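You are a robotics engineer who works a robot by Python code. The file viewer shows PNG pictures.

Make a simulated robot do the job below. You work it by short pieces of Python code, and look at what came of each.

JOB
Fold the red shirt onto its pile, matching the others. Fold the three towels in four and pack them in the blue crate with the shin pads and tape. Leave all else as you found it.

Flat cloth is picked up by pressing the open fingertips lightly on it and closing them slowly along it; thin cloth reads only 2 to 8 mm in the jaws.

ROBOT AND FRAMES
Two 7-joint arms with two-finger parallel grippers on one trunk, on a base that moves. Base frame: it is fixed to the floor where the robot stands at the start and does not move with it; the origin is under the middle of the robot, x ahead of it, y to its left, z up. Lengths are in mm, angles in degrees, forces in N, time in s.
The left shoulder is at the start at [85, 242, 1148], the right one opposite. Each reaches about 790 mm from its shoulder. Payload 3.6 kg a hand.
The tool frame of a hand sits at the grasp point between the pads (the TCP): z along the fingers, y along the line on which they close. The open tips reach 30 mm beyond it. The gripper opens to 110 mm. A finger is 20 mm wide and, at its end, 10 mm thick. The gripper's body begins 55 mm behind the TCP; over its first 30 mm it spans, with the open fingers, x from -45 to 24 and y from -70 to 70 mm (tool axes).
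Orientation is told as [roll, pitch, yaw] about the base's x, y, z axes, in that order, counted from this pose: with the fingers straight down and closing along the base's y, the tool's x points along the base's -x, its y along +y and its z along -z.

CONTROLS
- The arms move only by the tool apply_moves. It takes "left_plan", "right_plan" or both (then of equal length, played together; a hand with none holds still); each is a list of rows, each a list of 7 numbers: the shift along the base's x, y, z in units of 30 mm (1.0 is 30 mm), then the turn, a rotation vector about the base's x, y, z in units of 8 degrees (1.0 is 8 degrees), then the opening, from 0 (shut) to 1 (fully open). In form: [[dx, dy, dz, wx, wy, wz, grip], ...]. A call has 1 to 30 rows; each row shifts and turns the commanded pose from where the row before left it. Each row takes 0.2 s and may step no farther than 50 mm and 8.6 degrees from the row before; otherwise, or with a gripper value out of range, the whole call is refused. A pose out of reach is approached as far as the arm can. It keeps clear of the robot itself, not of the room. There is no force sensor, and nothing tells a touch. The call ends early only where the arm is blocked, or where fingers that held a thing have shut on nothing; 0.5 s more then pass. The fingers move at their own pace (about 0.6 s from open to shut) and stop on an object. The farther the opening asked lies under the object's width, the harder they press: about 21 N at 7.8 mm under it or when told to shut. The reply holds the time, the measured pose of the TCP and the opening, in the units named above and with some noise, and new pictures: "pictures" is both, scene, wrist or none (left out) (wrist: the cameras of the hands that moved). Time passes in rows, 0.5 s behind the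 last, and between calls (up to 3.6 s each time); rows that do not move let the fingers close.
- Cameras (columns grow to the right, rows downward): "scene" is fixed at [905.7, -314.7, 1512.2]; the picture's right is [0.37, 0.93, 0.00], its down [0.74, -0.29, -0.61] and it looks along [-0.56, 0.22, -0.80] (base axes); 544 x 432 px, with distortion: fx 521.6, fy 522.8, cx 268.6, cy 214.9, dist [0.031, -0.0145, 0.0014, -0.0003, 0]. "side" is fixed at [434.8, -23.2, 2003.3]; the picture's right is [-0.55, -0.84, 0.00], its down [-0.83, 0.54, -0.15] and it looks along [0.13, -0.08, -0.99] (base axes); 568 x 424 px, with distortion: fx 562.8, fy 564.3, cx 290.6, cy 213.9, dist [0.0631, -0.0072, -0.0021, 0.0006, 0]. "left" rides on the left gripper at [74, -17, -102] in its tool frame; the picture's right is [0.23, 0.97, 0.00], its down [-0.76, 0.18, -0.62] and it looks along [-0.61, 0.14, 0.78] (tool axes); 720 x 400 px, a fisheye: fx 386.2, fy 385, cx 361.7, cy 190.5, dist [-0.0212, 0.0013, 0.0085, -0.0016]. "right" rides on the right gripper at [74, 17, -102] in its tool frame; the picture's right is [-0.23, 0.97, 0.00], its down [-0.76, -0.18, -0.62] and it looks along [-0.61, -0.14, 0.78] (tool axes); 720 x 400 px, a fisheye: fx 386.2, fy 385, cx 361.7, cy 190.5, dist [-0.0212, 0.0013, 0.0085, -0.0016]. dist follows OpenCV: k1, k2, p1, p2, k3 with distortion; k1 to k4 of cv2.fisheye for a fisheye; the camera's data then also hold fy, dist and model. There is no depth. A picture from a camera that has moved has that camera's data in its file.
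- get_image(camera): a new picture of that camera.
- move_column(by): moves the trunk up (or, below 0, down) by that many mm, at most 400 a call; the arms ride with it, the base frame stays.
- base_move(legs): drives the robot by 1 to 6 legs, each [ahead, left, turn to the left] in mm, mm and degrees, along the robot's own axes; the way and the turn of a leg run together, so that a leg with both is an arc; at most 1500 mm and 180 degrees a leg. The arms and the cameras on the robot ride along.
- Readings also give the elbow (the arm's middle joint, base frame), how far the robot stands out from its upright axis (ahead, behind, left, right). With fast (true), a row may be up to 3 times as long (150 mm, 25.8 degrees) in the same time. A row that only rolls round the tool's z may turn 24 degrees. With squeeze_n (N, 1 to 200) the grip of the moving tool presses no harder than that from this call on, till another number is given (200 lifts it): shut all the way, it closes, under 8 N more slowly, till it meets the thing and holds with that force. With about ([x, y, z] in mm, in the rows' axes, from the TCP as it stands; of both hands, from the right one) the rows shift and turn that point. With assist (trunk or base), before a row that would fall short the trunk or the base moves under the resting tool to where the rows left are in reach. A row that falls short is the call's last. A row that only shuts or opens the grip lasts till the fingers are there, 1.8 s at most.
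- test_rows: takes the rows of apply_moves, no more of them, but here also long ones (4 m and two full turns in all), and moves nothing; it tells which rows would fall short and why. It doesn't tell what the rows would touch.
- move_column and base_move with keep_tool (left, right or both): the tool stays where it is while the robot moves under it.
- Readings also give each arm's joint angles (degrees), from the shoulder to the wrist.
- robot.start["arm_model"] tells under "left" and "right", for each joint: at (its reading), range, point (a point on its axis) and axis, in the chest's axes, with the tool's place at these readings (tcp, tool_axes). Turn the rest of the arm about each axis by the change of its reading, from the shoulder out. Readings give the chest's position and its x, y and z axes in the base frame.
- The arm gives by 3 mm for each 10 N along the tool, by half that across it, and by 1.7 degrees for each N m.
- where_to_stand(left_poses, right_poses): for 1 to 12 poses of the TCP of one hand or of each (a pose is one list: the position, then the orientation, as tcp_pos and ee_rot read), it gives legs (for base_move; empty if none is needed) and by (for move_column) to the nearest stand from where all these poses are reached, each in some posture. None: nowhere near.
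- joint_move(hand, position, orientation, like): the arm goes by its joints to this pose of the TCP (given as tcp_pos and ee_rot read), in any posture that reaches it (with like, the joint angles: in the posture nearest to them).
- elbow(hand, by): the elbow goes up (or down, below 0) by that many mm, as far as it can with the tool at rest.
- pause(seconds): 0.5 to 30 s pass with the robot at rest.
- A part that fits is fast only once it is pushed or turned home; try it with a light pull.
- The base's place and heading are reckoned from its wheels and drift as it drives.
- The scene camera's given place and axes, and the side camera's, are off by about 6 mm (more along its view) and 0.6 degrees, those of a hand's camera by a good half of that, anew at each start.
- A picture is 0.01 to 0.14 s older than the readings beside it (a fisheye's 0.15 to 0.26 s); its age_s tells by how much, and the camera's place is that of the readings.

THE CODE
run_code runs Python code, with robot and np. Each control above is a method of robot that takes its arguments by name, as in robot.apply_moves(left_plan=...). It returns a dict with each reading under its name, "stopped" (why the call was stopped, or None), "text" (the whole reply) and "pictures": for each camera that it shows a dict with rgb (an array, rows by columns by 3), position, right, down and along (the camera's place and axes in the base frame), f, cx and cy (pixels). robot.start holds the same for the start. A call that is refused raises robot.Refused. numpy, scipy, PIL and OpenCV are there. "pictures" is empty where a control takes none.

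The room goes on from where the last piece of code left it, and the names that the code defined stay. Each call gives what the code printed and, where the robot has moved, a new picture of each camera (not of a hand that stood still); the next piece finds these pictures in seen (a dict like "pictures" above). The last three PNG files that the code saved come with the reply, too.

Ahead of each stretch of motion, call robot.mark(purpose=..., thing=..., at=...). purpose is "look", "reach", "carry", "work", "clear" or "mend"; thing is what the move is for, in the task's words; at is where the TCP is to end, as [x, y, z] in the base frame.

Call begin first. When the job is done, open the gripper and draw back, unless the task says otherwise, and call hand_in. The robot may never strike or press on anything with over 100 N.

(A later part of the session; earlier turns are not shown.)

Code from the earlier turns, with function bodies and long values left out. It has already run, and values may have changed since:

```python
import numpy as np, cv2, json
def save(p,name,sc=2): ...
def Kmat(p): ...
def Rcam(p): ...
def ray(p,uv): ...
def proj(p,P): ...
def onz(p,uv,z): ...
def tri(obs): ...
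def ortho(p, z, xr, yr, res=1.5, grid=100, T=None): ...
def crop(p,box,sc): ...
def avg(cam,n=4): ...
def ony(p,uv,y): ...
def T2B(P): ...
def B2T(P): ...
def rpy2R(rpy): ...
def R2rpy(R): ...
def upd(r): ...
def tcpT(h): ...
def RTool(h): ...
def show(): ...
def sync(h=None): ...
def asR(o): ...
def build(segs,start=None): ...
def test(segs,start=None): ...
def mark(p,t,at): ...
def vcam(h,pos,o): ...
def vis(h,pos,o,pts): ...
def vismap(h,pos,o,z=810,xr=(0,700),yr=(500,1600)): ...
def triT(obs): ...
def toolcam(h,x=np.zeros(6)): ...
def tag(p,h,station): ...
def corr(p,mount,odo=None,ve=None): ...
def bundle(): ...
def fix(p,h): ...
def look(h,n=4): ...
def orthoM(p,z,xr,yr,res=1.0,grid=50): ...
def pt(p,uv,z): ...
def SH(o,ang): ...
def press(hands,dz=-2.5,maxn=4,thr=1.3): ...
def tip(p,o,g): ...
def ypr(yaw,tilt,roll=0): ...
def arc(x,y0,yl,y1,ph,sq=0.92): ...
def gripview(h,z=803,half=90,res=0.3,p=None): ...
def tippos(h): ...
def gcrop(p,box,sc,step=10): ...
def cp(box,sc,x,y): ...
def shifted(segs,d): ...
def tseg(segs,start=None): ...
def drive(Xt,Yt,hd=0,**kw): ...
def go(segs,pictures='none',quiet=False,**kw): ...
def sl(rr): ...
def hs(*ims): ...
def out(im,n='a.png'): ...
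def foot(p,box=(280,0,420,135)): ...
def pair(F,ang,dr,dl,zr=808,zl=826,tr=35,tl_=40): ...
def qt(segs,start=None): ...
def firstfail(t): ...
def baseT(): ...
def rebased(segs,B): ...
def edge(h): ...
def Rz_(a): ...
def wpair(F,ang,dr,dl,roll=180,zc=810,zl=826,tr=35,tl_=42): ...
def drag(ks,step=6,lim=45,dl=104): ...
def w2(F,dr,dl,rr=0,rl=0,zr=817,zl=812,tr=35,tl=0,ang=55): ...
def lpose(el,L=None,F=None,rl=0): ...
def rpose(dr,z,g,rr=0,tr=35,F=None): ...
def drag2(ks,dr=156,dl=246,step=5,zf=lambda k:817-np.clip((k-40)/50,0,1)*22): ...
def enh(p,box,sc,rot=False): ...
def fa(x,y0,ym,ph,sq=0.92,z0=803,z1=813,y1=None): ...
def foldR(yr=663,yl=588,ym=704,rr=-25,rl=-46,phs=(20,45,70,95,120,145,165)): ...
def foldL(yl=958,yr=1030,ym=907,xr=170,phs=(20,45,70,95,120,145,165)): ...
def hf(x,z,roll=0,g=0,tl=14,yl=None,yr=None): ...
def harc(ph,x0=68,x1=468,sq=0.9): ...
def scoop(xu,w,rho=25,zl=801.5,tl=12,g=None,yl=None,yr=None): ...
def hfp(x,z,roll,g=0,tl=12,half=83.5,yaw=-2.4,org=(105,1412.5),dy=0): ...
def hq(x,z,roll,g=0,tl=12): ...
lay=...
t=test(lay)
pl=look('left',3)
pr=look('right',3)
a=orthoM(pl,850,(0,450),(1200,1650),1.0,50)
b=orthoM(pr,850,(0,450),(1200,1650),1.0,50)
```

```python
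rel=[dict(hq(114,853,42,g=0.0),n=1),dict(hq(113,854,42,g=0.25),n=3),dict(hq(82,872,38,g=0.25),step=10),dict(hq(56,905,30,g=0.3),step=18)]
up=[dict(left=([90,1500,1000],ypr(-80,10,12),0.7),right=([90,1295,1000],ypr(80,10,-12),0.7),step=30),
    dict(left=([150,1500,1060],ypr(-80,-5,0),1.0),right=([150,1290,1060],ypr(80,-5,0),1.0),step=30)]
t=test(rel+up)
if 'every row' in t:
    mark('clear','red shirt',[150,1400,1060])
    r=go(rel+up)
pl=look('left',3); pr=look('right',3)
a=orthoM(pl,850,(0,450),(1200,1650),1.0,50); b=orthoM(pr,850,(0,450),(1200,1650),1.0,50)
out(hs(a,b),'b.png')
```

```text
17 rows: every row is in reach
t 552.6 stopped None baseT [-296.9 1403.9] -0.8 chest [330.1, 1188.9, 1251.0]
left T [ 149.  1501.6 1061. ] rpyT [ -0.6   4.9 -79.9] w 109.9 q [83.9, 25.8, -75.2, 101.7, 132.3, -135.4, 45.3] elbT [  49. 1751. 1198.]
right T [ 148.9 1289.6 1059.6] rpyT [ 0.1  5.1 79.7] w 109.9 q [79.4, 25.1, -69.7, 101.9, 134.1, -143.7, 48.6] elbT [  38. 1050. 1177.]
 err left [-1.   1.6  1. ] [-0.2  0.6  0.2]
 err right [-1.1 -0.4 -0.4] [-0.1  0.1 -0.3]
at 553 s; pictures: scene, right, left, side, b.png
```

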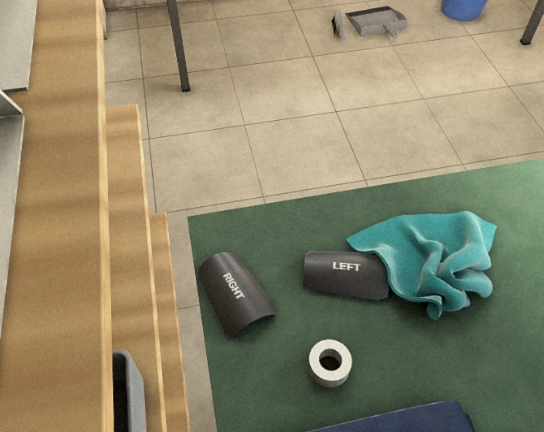

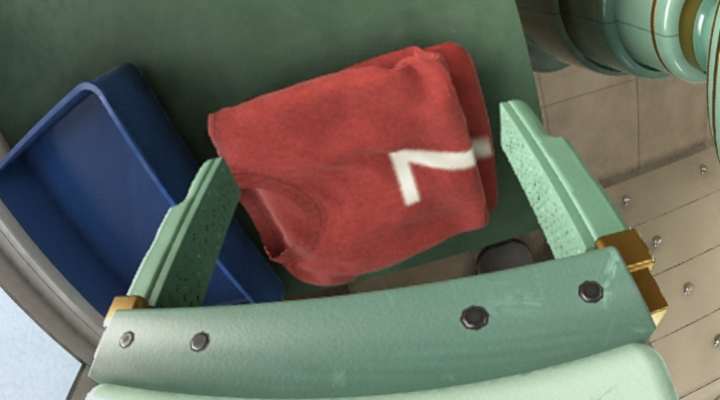

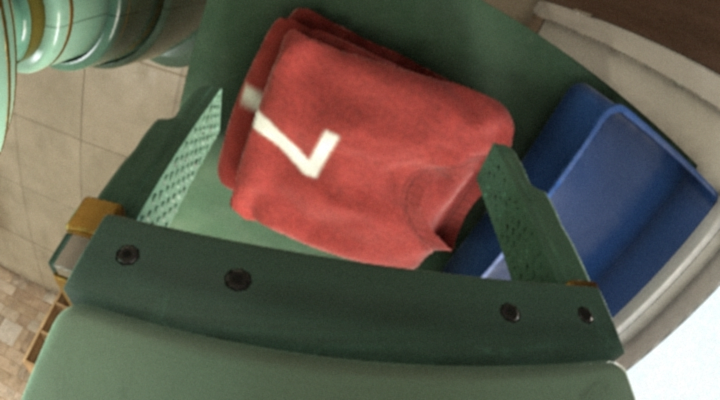

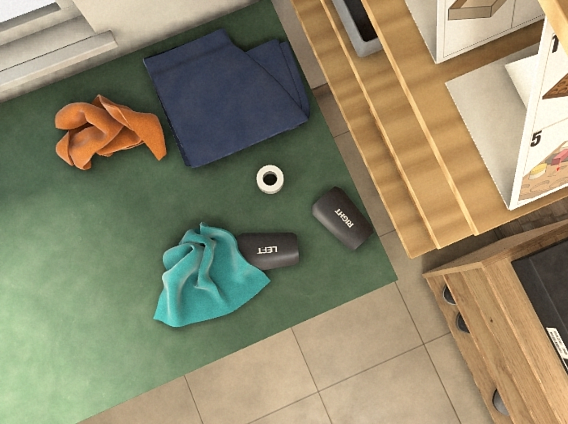

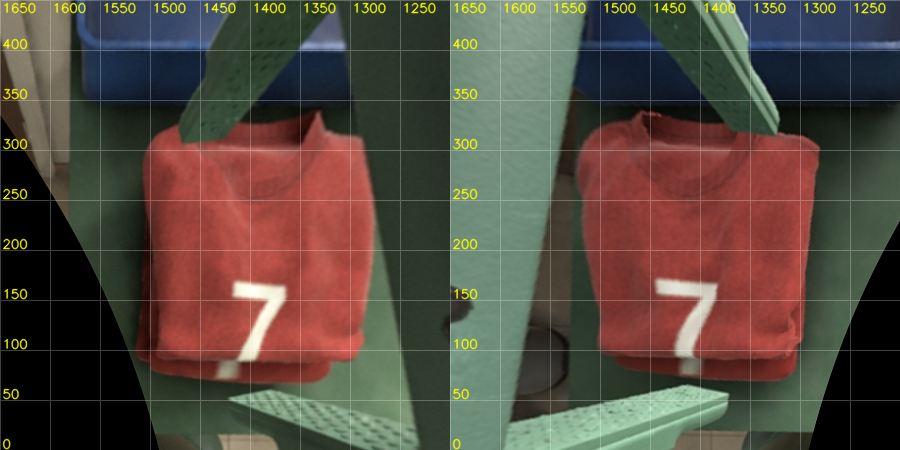

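```python
out(gcrop(pl,(200,0,540,280),3,20),'a.png'); out(gcrop(pr,(190,30,530,300),3,20),'b.png')
```

```text
at 553 s; pictures: a.png, b.png
```

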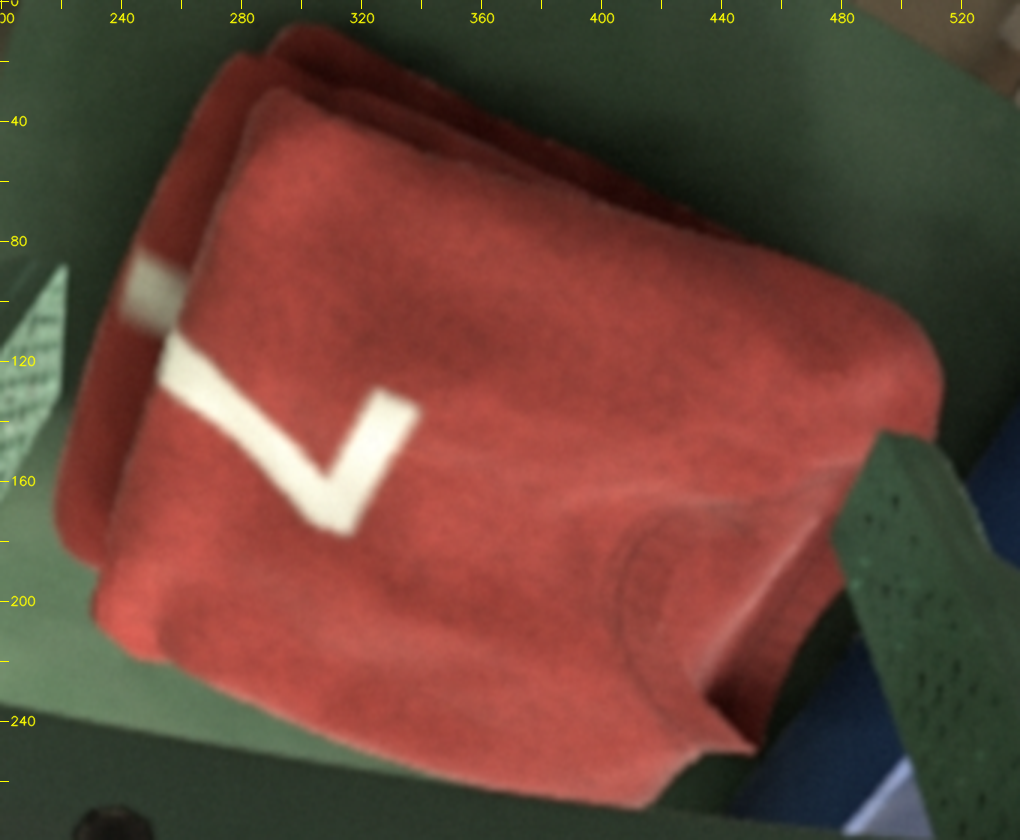

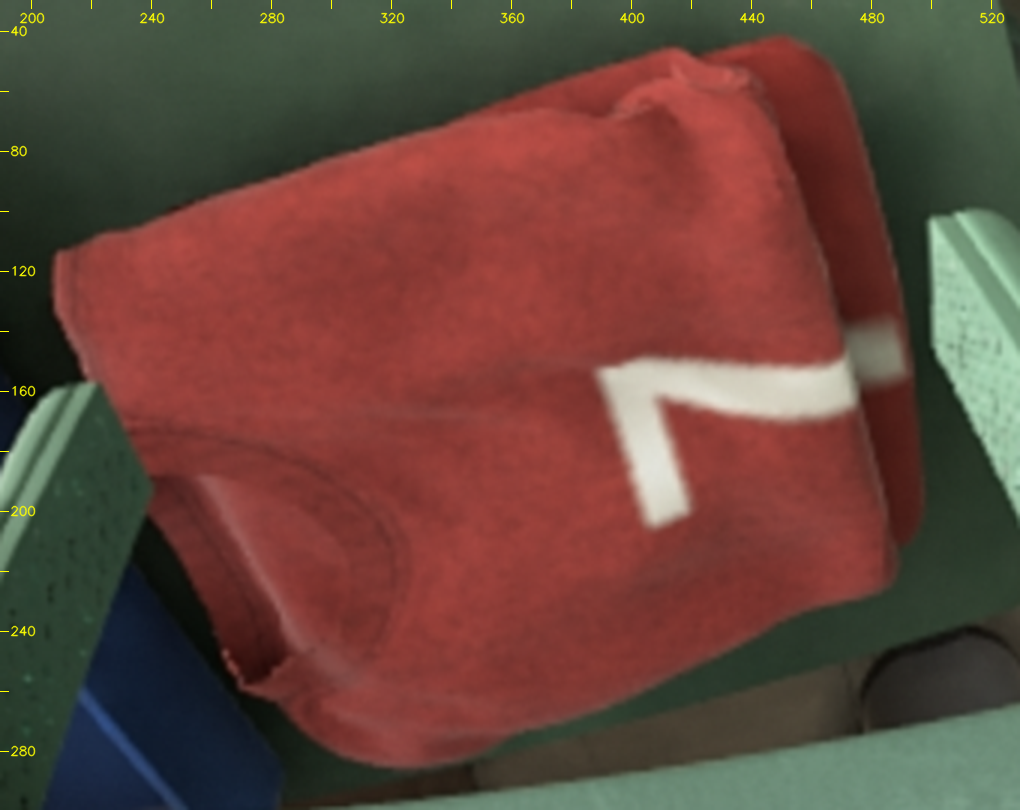

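```python
for nm,a,b in (('7 top left',(339,137),(406,206)),('7 top right',(316,178),(388,152)),('7 foot',(255,120),(473,157)),('lower 7 foot',(243,92),(490,146)),('neck bottom',(405,200),(323,212))):
    print(nm,triT([(pl,a),(pr,b)]))
for nm,p,uv in (('near left',pl,(290,31)),('far left',pl,(505,110)),('far right',pr,(209,114)),('near right',pr,(438,54)),('near right low',pr,(414,47))):
    print(nm,[np.round(pt(p,uv,z)).tolist() for z in (845,860)])
```

```text
7 top left (array([ 165.9, 1426.9,  875.8]), [1.2, 1.2])
7 top right (array([ 163.2, 1374.4,  865. ]), [1.1, 1.1])
7 foot (array([  93.6, 1408.9,  862.1]), [1.6, 1.6])
lower 7 foot (array([  72.2, 1419.2,  836.1]), [1.7, 1.7])
neck bottom (array([ 237.8, 1397.8,  887.8]), [2.2, 2.2])
near left [[94.0, 1490.0, 845.0], [95.0, 1494.0, 860.0]]
far left [[301.0, 1502.0, 845.0], [293.0, 1505.0, 860.0]]
far right [[305.0, 1282.0, 845.0], [296.0, 1279.0, 860.0]]
near right [[95.0, 1313.0, 845.0], [96.0, 1309.0, 860.0]]
near right low [[111.0, 1301.0, 845.0], [112.0, 1297.0, 860.0]]
at 553 s; pictures: none, as the robot has not moved
```

```python
pileL,pileR=pl,pr
mark('reach','yellow towel',[215,1060,1060])
r=drive(-232,1050,0)
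pl=look('left',4); pr=look('right',4)
a=orthoM(pl,808,(50,560),(900,1250),0.7,50); b=orthoM(pr,808,(50,560),(900,1250),0.7,50)
out(hs(a,b),'b.png')
```

```text
t 555.2 stopped None baseT [-230.4 1052. ] 1.3 chest [338.0, 829.2, 1250.9]
left T [ 215.4 1160.7 1061.2] rpyT [ -0.4   4.9 -78.2] w 109.9 q [83.8, 25.9, -75.1, 102.0, 132.0, -135.3, 45.3] elbT [ 109. 1408. 1197.]
right T [ 221.9  948.5 1059.7] rpyT [-0.1  4.9 81.4] w 109.9 q [79.3, 25.1, -69.5, 102.0, 133.8, -143.6, 48.6] elbT [ 117.  706. 1177.]
at 555 s; pictures: scene, right, left, side, b.png
```

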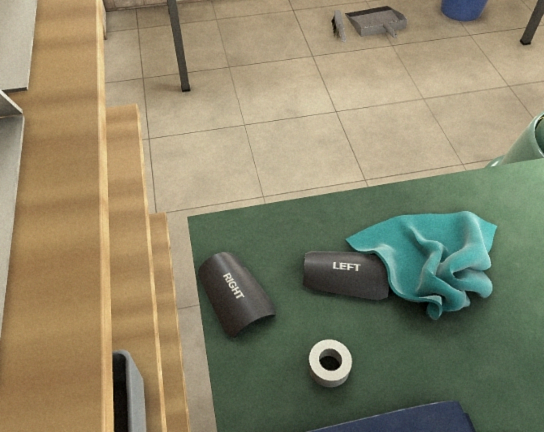

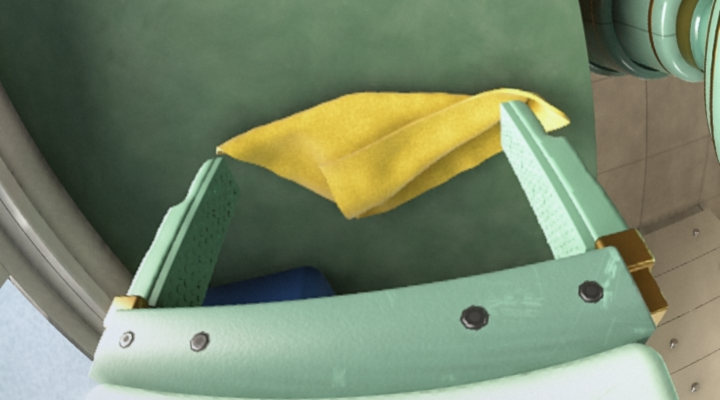

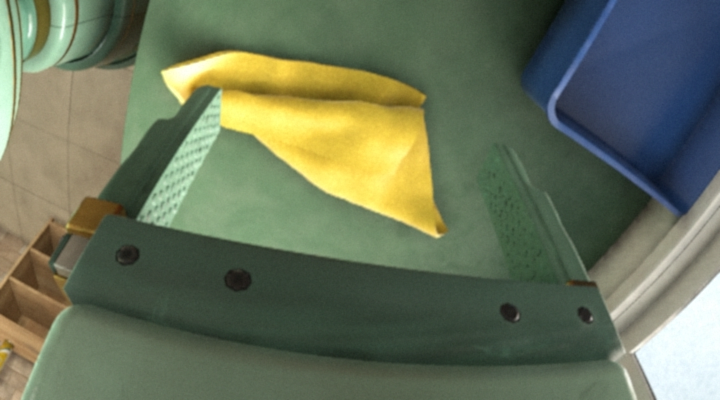

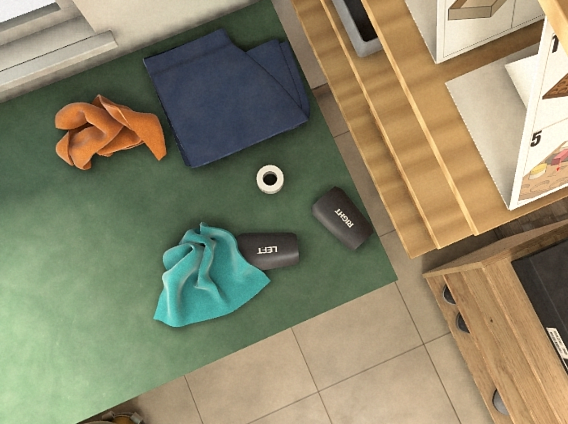

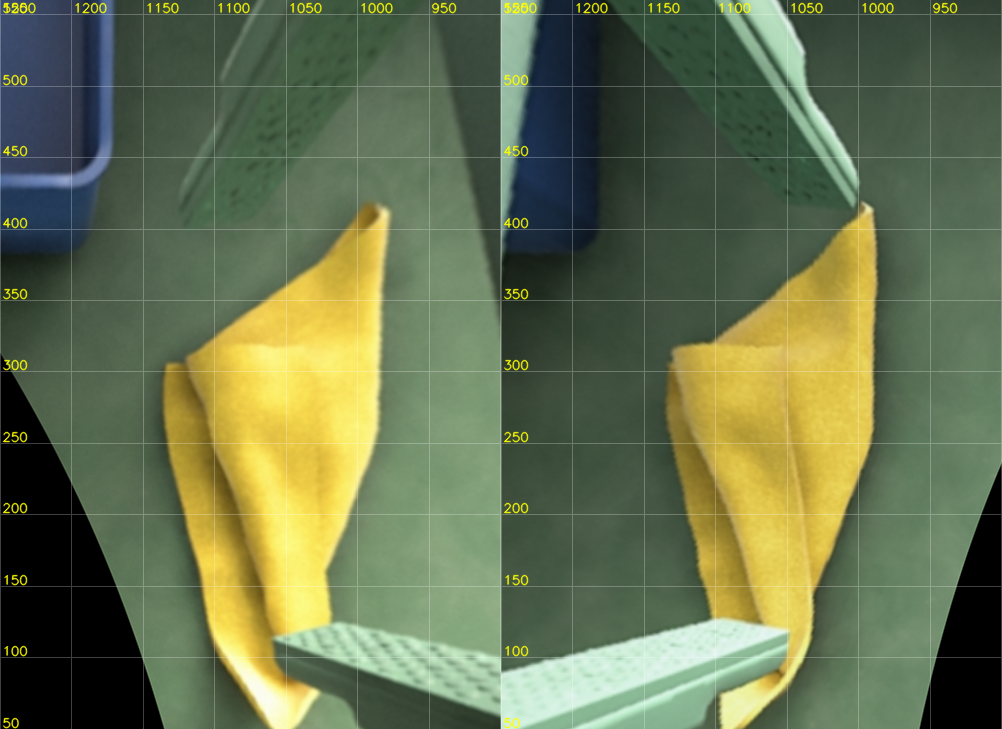

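```python
out(gcrop(pl,(150,35,460,250),3.5,20),'a.png'); out(gcrop(pr,(205,70,585,230),3.2,20),'b.png')
out(hs(enh(pl,(150,35,460,250),2.5),enh(pr,(205,70,585,230),2.5)),'c.png')
```

```text
at 555 s; pictures: a.png, b.png, c.png
```

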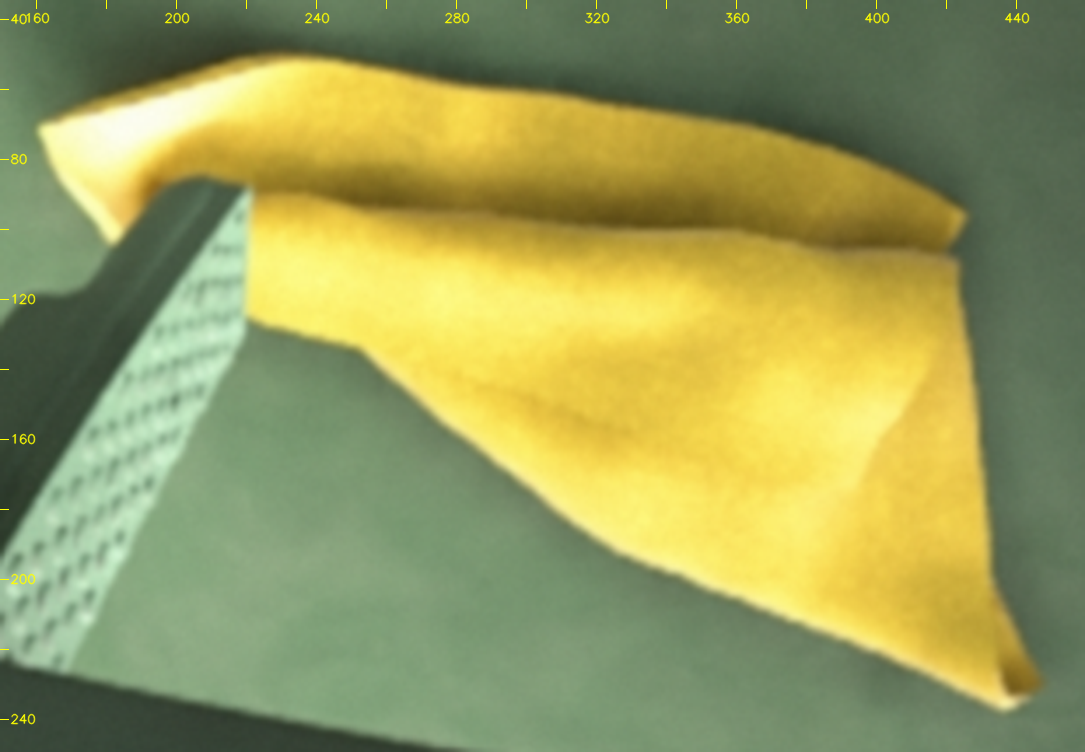

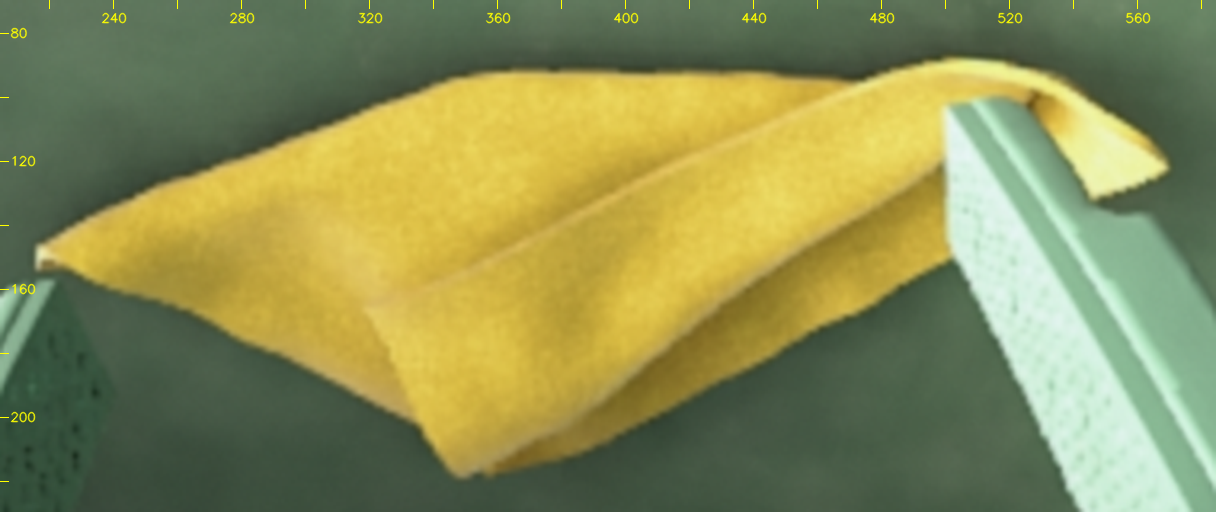

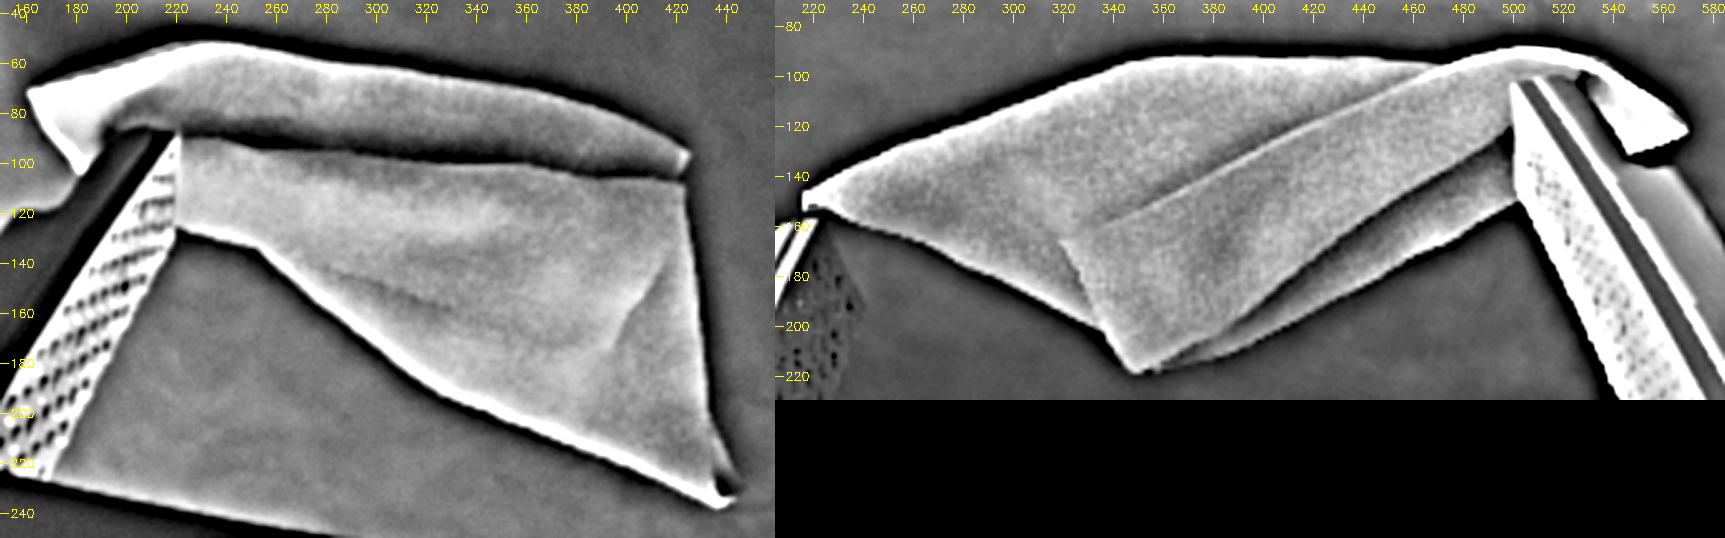

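```python
for nm,a,b in (('S2',(425,96),(357,217)),('fold tip',(423,110),(348,218)),('F',(438,237),(217,146)),('F2',(447,230),(217,153)),('S1',(383,185),(319,164)),('N',(161,71),(569,122)),('N2',(182,105),(546,132))):
    print(nm,triT([(pl,a),(pr,b)]))
for uv in ((425,96),(400,83),(380,75),(360,70),(330,65)): print('edge',uv,pt(pl,uv,804).round())
for uv in ((423,110),(400,106),(380,104),(360,101)): print('fold',uv,pt(pl,uv,822).round())
print(B2T(pl['position']),B2T(pr['position']))
```

```text
S2 (array([ 305.7, 1132.7,  805.7]), [0.0, 0.0])
fold tip (array([ 309.5, 1121.5,  817.8]), [2.3, 2.3])
F (array([406.2, 986.6, 818.6]), [0.1, 0.1])
F2 (array([415.2, 996.1, 811.5]), [0.1, 0.1])
S1 (array([ 304.7, 1037.1,  837.7]), [1.2, 1.2])
N (array([  59.1, 1072.1,  844.6]), [1.0, 1.0])
N2 (array([  95.2, 1059.5,  870.1]), [0.1, 0.1])
edge (425, 96) [ 306. 1132.  804.]
edge (400, 83) [ 277. 1134.  804.]
edge (380, 75) [ 256. 1133.  804.]
edge (360, 70) [ 236. 1129.  804.]
edge (330, 65) [ 207. 1122.  804.]
fold (423, 110) [ 306. 1123.  822.]
fold (400, 106) [ 283. 1117.  822.]
fold (380, 104) [ 265. 1111.  822.]
fold (360, 101) [ 246. 1105.  822.]
[ 185.18727507 1220.94924843 1167.69183053] [ 192.21471099  883.7979665  1160.49180201]
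at 555 s; pictures: none, as the robot has not moved
```

```python
RL=ypr(-90,3); RR=ypr(64,0)
pre=[dict(left=tip([285,1140,900],RL,42/110),right=tip([392,995,900],RR,42/110),step=35),dict(left=tip([292,1137,848],RL,42/110),right=tip([399,998,848],RR,42/110),step=20)]
dn=[dict(left=tip([292,1128,802],RL,42/110),right=tip([399,998,802],RR,42/110),step=10)]
t=test(pre+dn)
```

```text
15 rows: right hand would fall short: row 8, 9, 10, 12, 14 (row 8: the arm is stretched; short by 14.0 mm and 0.0 degrees; the last pose is in reach with the trunk moved by -150.0 mm; with assist the robot looks for a place from which the rows are in reach)
at 555 s; pictures: scene, side
```

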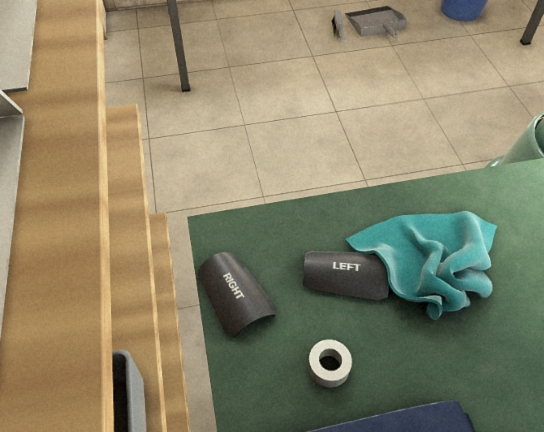

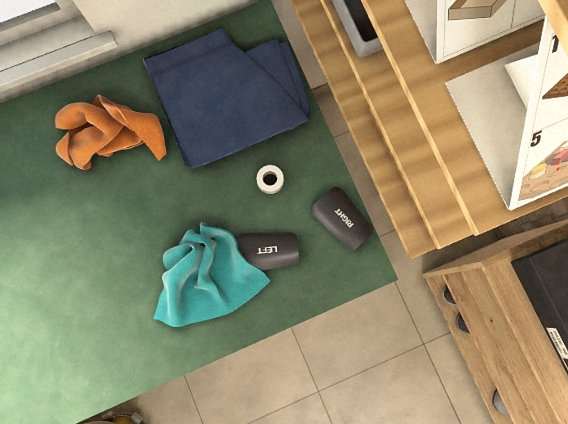

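```python
mark('reach','yellow towel corners',[345,1065,878])
r=upd(robot.move_column(by=-100)); sync(); show()
RR=ypr(64,8)
pre=[dict(left=tip([285,1140,885],RL,42/110),right=tip([388,993,885],RR,42/110),step=35),dict(left=tip([292,1137,846],RL,42/110),right=tip([397,994,846],RR,42/110),step=20)]
dn=[dict(left=tip([292,1128,802],RL,42/110),right=tip([397,994,802],RR,42/110),step=10)]
t=test(pre+dn)
if 'every row' in t:
    r=go(pre)
    pl2=look('left',3); pr2=look('right',3)
    def fingers(p,h,cx,cy,R,w,z=802):
        im=np.ascontiguousarray(p['rgb']).copy(); tp=tip([cx,cy,z],R,0)[0]; R=asR(R)
        for sgn in (1,-1):
            P=[tp+30*R[:,2]+sx*10*R[:,0]+sgn*(w/2+d)*R[:,1] for sx,d in ((1,0),(-1,0),(-1,10),(1,10))]
            uv=proj(p,T2B(np.array(P))); cv2.polylines(im,[np.round(uv).astype(np.int32)],True,(255,0,255),1,cv2.LINE_AA)
        return dict(p,rgb=im)
    out(gcrop(fingers(pl2,'left',292,1128,RL,42),(200,0,520,240),3,20),'a.png')
    out(gcrop(fingers(pr2,'right',397,994,RR,42),(200,0,520,240),3,20),'b.png')
```

```text
t 557.0 stopped None baseT [-230.6 1052.3] 1.3 chest [367.2, 825.4, 1152.1]
left T [ 214.6 1161.1  961.9] rpyT [ -0.4   5.1 -78.2] w 109.9 q [108.6, 28.2, -99.2, 109.0, 129.4, -106.4, 34.4] elbT [ 136. 1420. 1185.]
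right T [221.2 949.1 960.7] rpyT [-0.2  4.9 81.3] w 109.9 q [106.8, 29.2, -97.3, 109.3, 128.4, -108.3, 34.0] elbT [ 147.  687. 1177.]
14 rows: every row is in reach
t 559.9 stopped None baseT [-230.5 1052.3] 1.3 chest [368.1, 825.7, 1152.0]
left T [ 292.3 1136.5  875.7] rpyT [  0.   -3.1 -89.9] w 42.0 q [90.9, 23.1, -91.8, 88.5, 112.5, -97.8, 4.7] elbT [ 145. 1394. 1099.]
right T [397.3 995.2 875.5] rpyT [ 0.1 -7.9 64.1] w 42.0 q [90.3, 11.1, -87.9, 56.4, 111.6, -92.1, 9.5] elbT [ 168.  784. 1095.]
 err left [ 0.3 -0.1 -0.4] [-0.1 -0.   0.1]
 err right [-0.2  0.3 -0.9] [-0.   0.1  0.1]
at 560 s; pictures: scene, right, left, side, a.png, b.png
```

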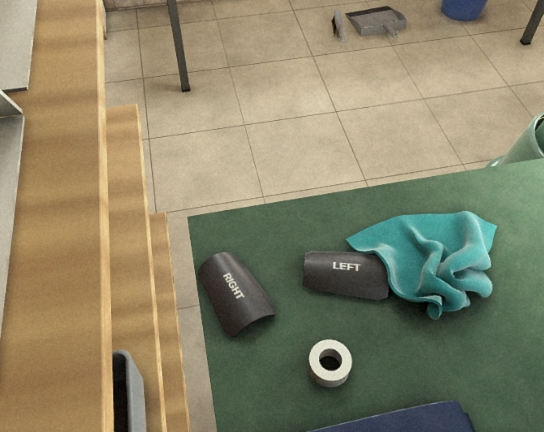

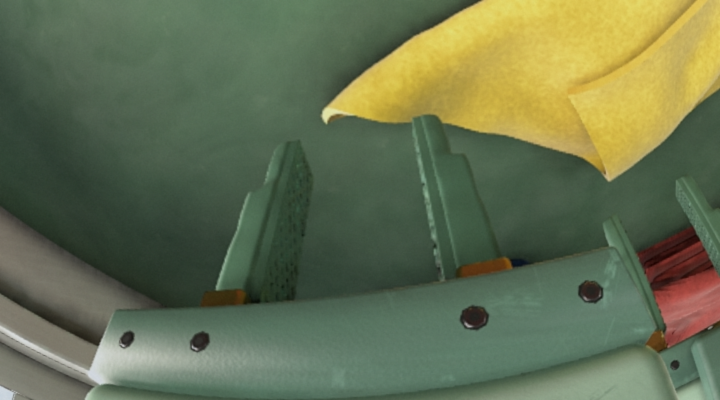

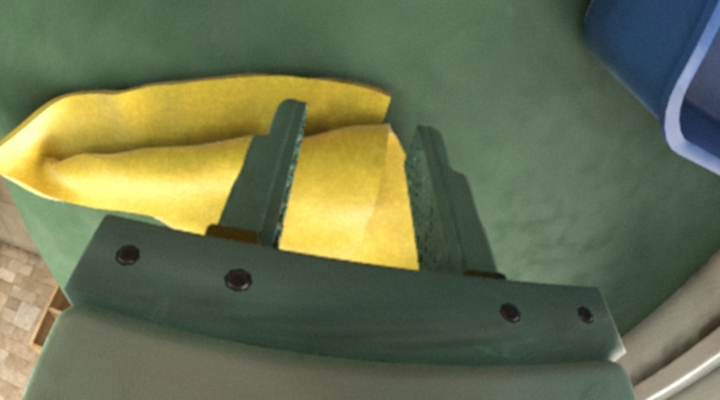

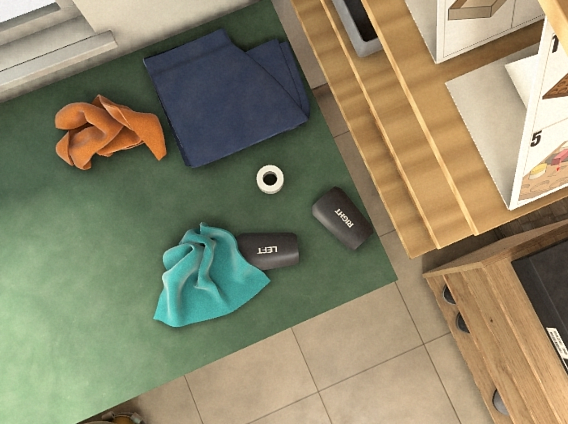

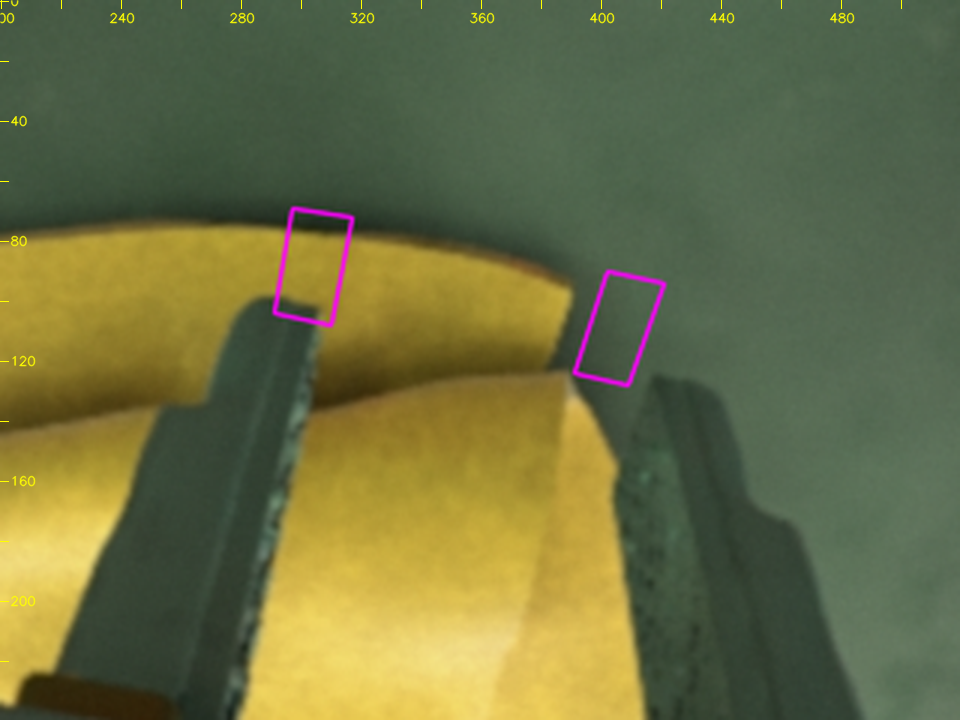

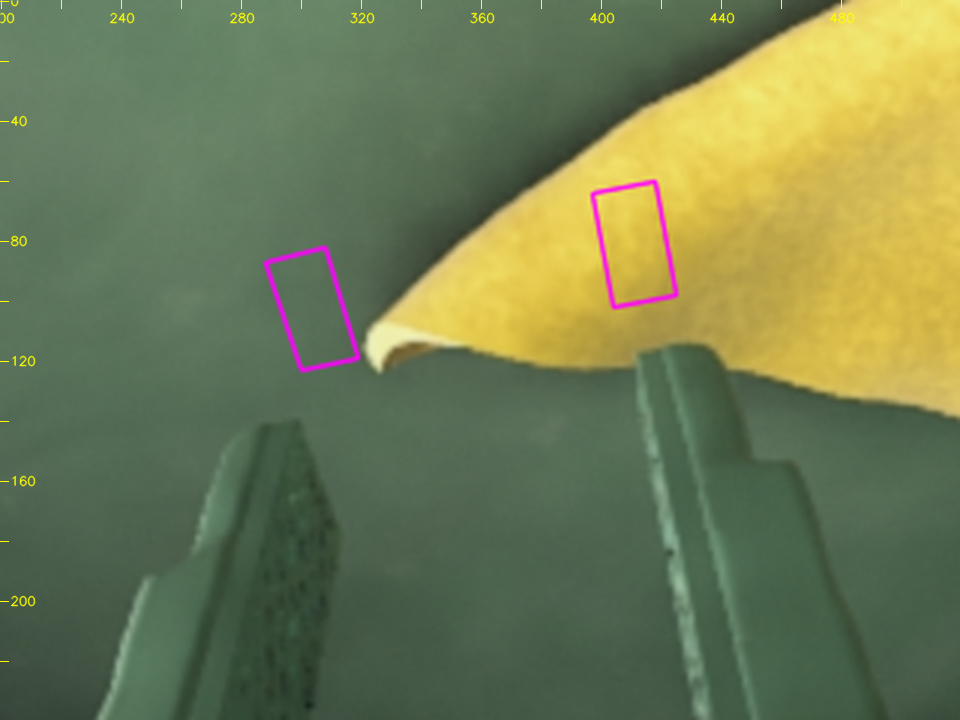

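```python
g0=42/110
seg=[dict(left=tip([292,1136,815],RL,g0),right=tip([397,995,818],RR,g0),step=16),
     dict(left=tip([292,1130,806],RL,g0),right=tip([397,995,807],RR,g0),step=8),
     dict(left=tip([292,1130,802.3],RL,g0),right=tip([397,995,802.5],RR,g0),n=2),
     dict(left=(None,None,0),right=(None,None,0),n=6),dict(left=(None,None,0),n=1)]
r=go(seg)
mark('work','yellow towel: lift by two corners',[345,1065,860])
r=go([dict(left=tip([292,1140,830],RL,0),right=tip([395,990,830],RR,0),step=10)])
```

```text
t 568.2 stopped None baseT [-230.5 1052.3] 1.3 chest [366.8, 825.9, 1152.2]
left T [ 290.8 1129.6  834.2] rpyT [ -0.1  -3.5 -89.8] w 7.9 q [85.9, 21.2, -92.1, 85.0, 106.9, -93.8, 2.0] elbT [ 141. 1384. 1072.]
right T [396.  998.5 836.4] rpyT [ 0.4 -8.1 64.2] w 10.1 q [86.1, 9.0, -87.6, 51.9, 107.9, -88.1, 5.3] elbT [ 164.  795. 1073.]
 err left [-1.2  0.   1.8] [-0.5  0.1  0.2]
 err right [-1.4  2.5  3.5] [0.3 0.3 0.3]
t 569.4 stopped None baseT [-230.5 1052.3] 1.3 chest [368.8, 825.5, 1151.1]
left T [ 292.7 1139.7  859.5] rpyT [ -0.2  -3.4 -89.8] w 4.3 q [89.0, 23.4, -91.6, 87.9, 110.5, -96.5, 3.4] elbT [ 142. 1395. 1088.]
right T [395.4 991.4 859.6] rpyT [ 0.3 -7.8 64.2] w 9.4 q [89.6, 11.6, -89.5, 56.7, 111.1, -89.8, 8.2] elbT [ 167.  780. 1089.]
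 err left [ 0.7  0.1 -0.6] [-0.4  0.2  0.2]
 err right [-0.   0.5 -0.8] [-0.1  0.4  0.2]
at 569 s; pictures: scene, right, left, side
```

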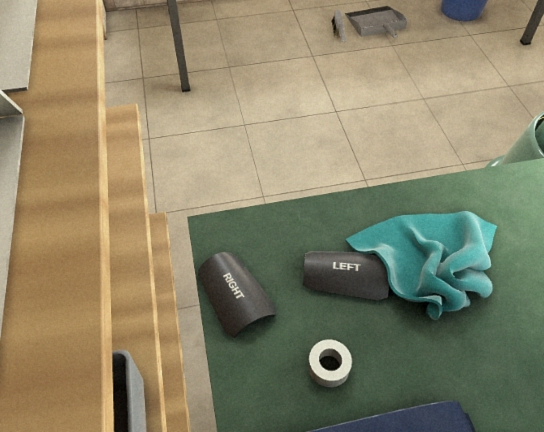

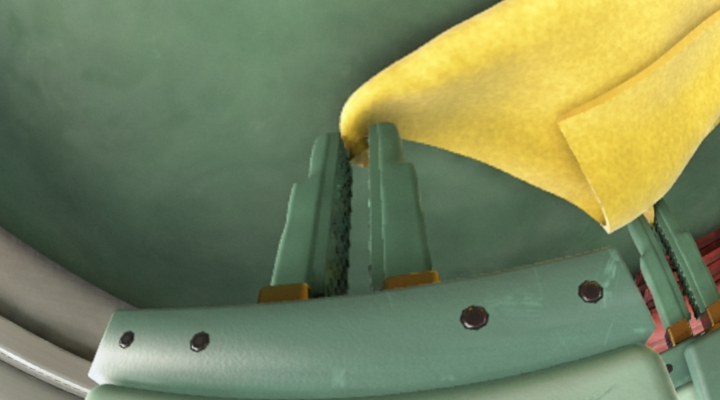

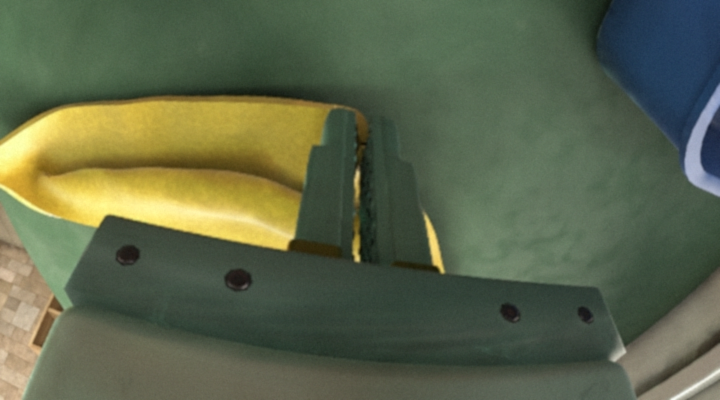

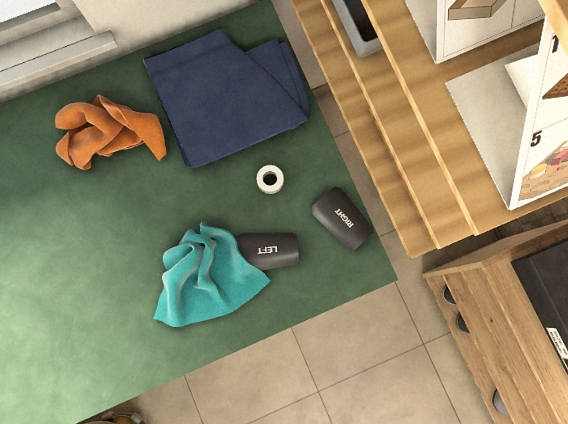

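```python
def h2(x,z,half,yc,roll=0,tl=20,g=0,yr=90,yl=-90):
    return dict(left=tip([x,yc+half,z],ypr(yl,tl,roll),g),right=tip([x,yc-half,z],ypr(yr,tl,-roll),g))
seg=[dict(left=tip([275,1150,930],ypr(-90,10),0),right=tip([330,960,930],ypr(78,12),0),step=30),
     dict(h2(235,1040,108,1030,tl=22,yr=90),step=32),dict(h2(200,1115,116,1015,tl=32,yr=95),step=28)]
t=test(seg)
if 'every row' in t:
    mark('work','yellow towel: hang it by two corners',[200,1015,1140])
    r=go(seg)
    pl=look('left',3); pr=look('right',3)
```

```text
14 rows: every row is in reach
t 572.7 stopped None baseT [-230.6 1052.3] 1.3 chest [368.5, 825.4, 1151.2]
left T [ 200.  1138.6 1144.8] rpyT [ -0.1 -32.1 -89.9] w 4.3 q [110.5, 42.3, -71.8, 111.7, 144.9, -94.8, 11.9] elbT [  93. 1487. 1200.]
right T [ 200.8  891.2 1144.9] rpyT [  0.  -32.   94.8] w 4.3 q [109.0, 55.3, -69.9, 112.3, 154.7, -103.1, 2.2] elbT [  61.  572. 1187.]
 err left [ 0.  -0.2 -0.7] [-0.1  0.1  0. ]
 err right [ 0.1 -0.  -0.6] [-0.  -0.  -0.2]
at 574 s; pictures: scene, right, left, side
```

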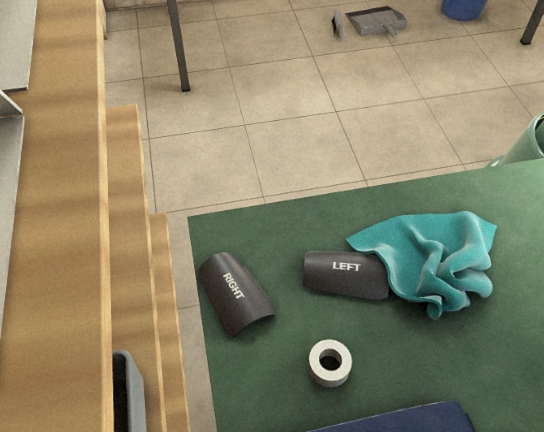

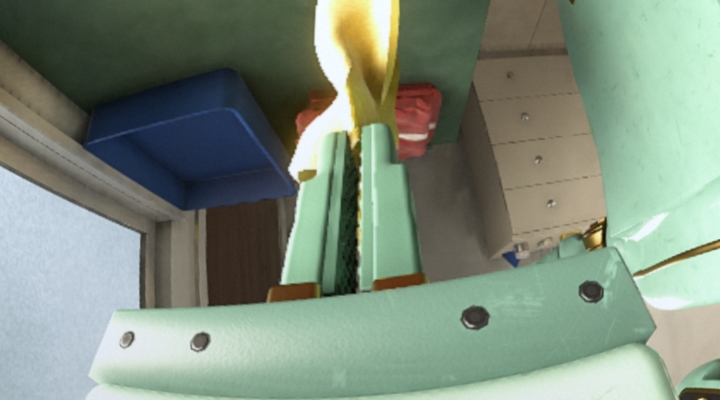

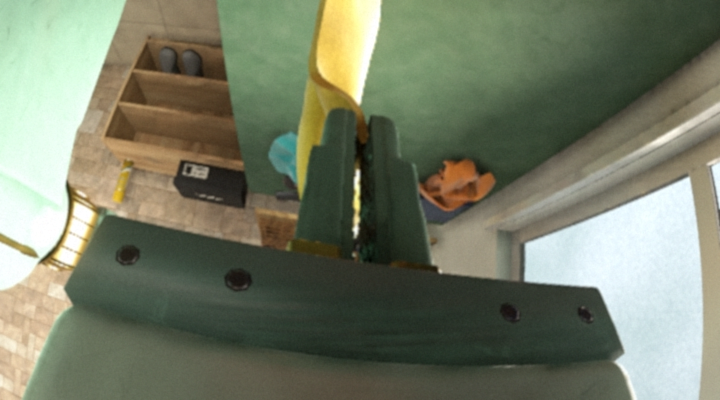

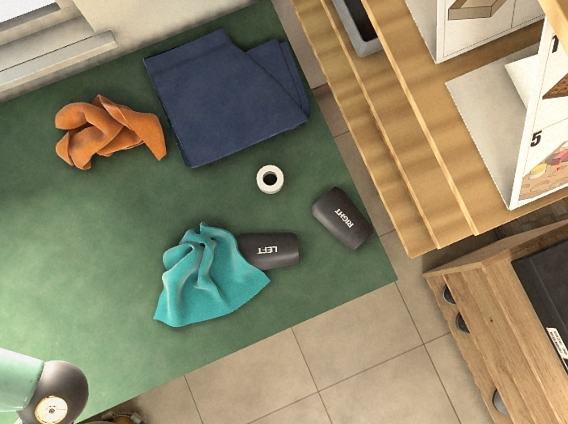

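```python
pl=look('left',5); pr=look('right',5)
out(hs(gcrop(pl,(270,0,430,240),4,20),gcrop(pr,(270,0,430,240),4,20)),'a.png')
print(edge('left'),edge('right'))
for h,p in (('left',pl),('right',pr)):
    o='right' if h=='left' else 'left'
    print(h,'other tip at',proj(p,T2B(edge(o)[None])),'mid sag',[proj(p,T2B(np.array([[200,1015,1115-s_]])))[0].round() for s_ in (0,30,60,280)],'other bottom',proj(p,T2B((edge(o)-[0,0,270])[None])))
```

```text
[ 199.97385091 1130.7487667  1114.33809456] [ 200.11224221  899.00194098 1114.42432411]
left other tip at [[313.39481622 235.05720237]] mid sag [array([327., 201.]), array([334., 159.]), array([340., 121.]), array([371., -53.])] other bottom [[350.28735569  22.55170308]]
right other tip at [[383.91837921 248.37369139]] mid sag [array([375., 216.]), array([370., 173.]), array([365., 134.]), array([340., -44.])] other bottom [[354.13772743  32.39275926]]
at 578 s; pictures: a.png
```

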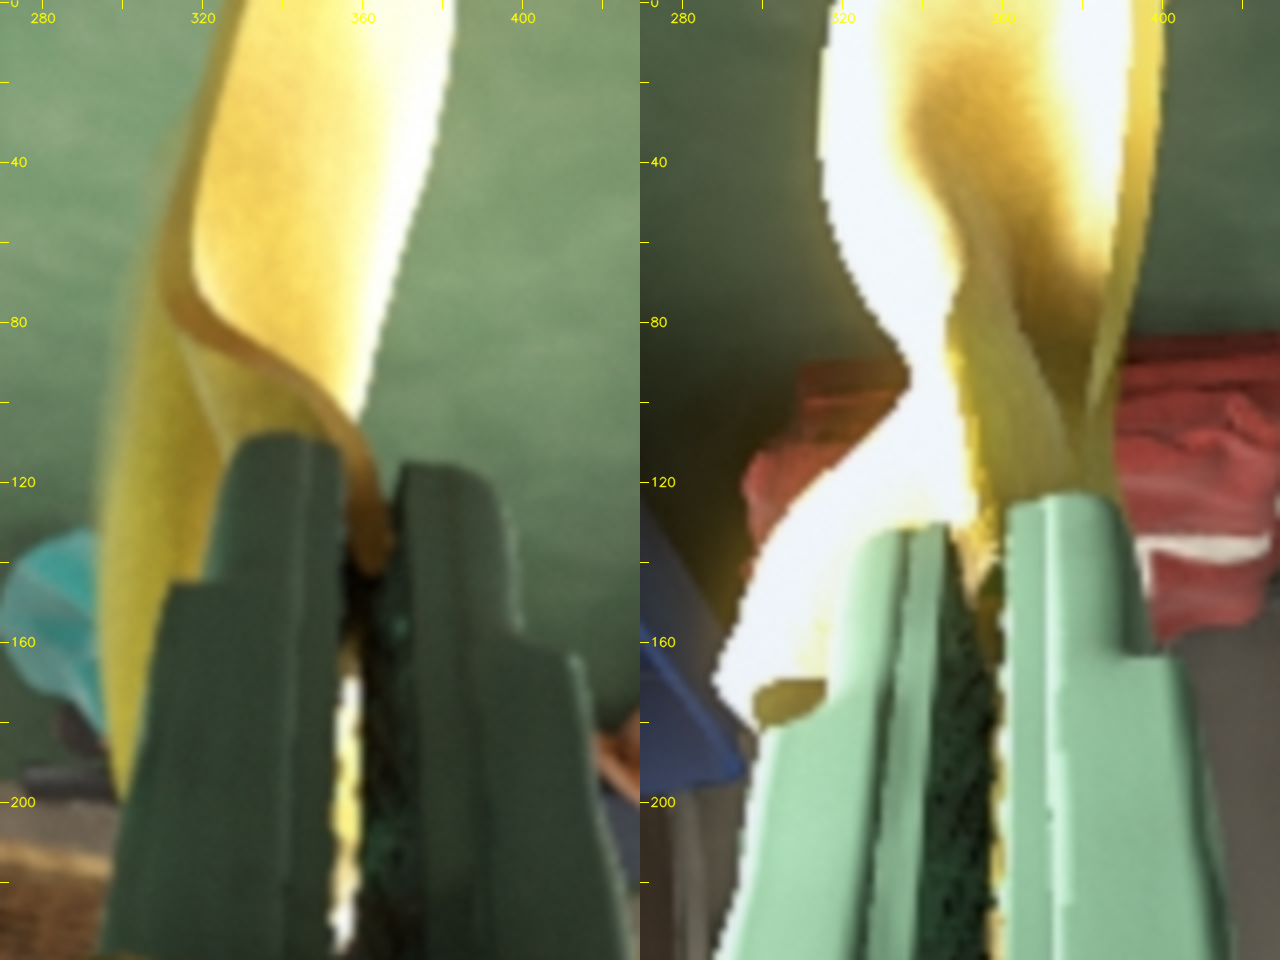

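```python
mark('work','yellow towel: stretch and lay it',[165,1015,1125])
r=go([dict(h2(165,1095,131,1015,tl=18),step=9)])
pl=look('left',3); pr=look('right',3)
out(hs(gcrop(pl,(270,0,430,240),4,20),gcrop(pr,(270,0,430,240),4,20)),'a.png')
```

```text
t 579.6 stopped None baseT [-230.5 1052.3] 1.3 chest [368.6, 825.7, 1151.2]
left T [ 165.7 1146.9 1125.7] rpyT [  0.1 -18.1 -89.9] w 4.3 q [118.2, 39.9, -79.0, 117.6, 147.7, -102.5, 22.9] elbT [  93. 1476. 1232.]
right T [ 165.6  884.1 1126.2] rpyT [  0.  -18.   90.2] w 4.1 q [116.7, 54.9, -76.5, 121.7, 153.6, -109.5, 18.3] elbT [  57.  574. 1211.]
 err left [ 0.7  0.6 -0.8] [-0.1 -0.1  0.1]
 err right [ 0.6  0.4 -0.3] [ 0.  -0.   0.2]
at 580 s; pictures: scene, right, left, side, a.png
```

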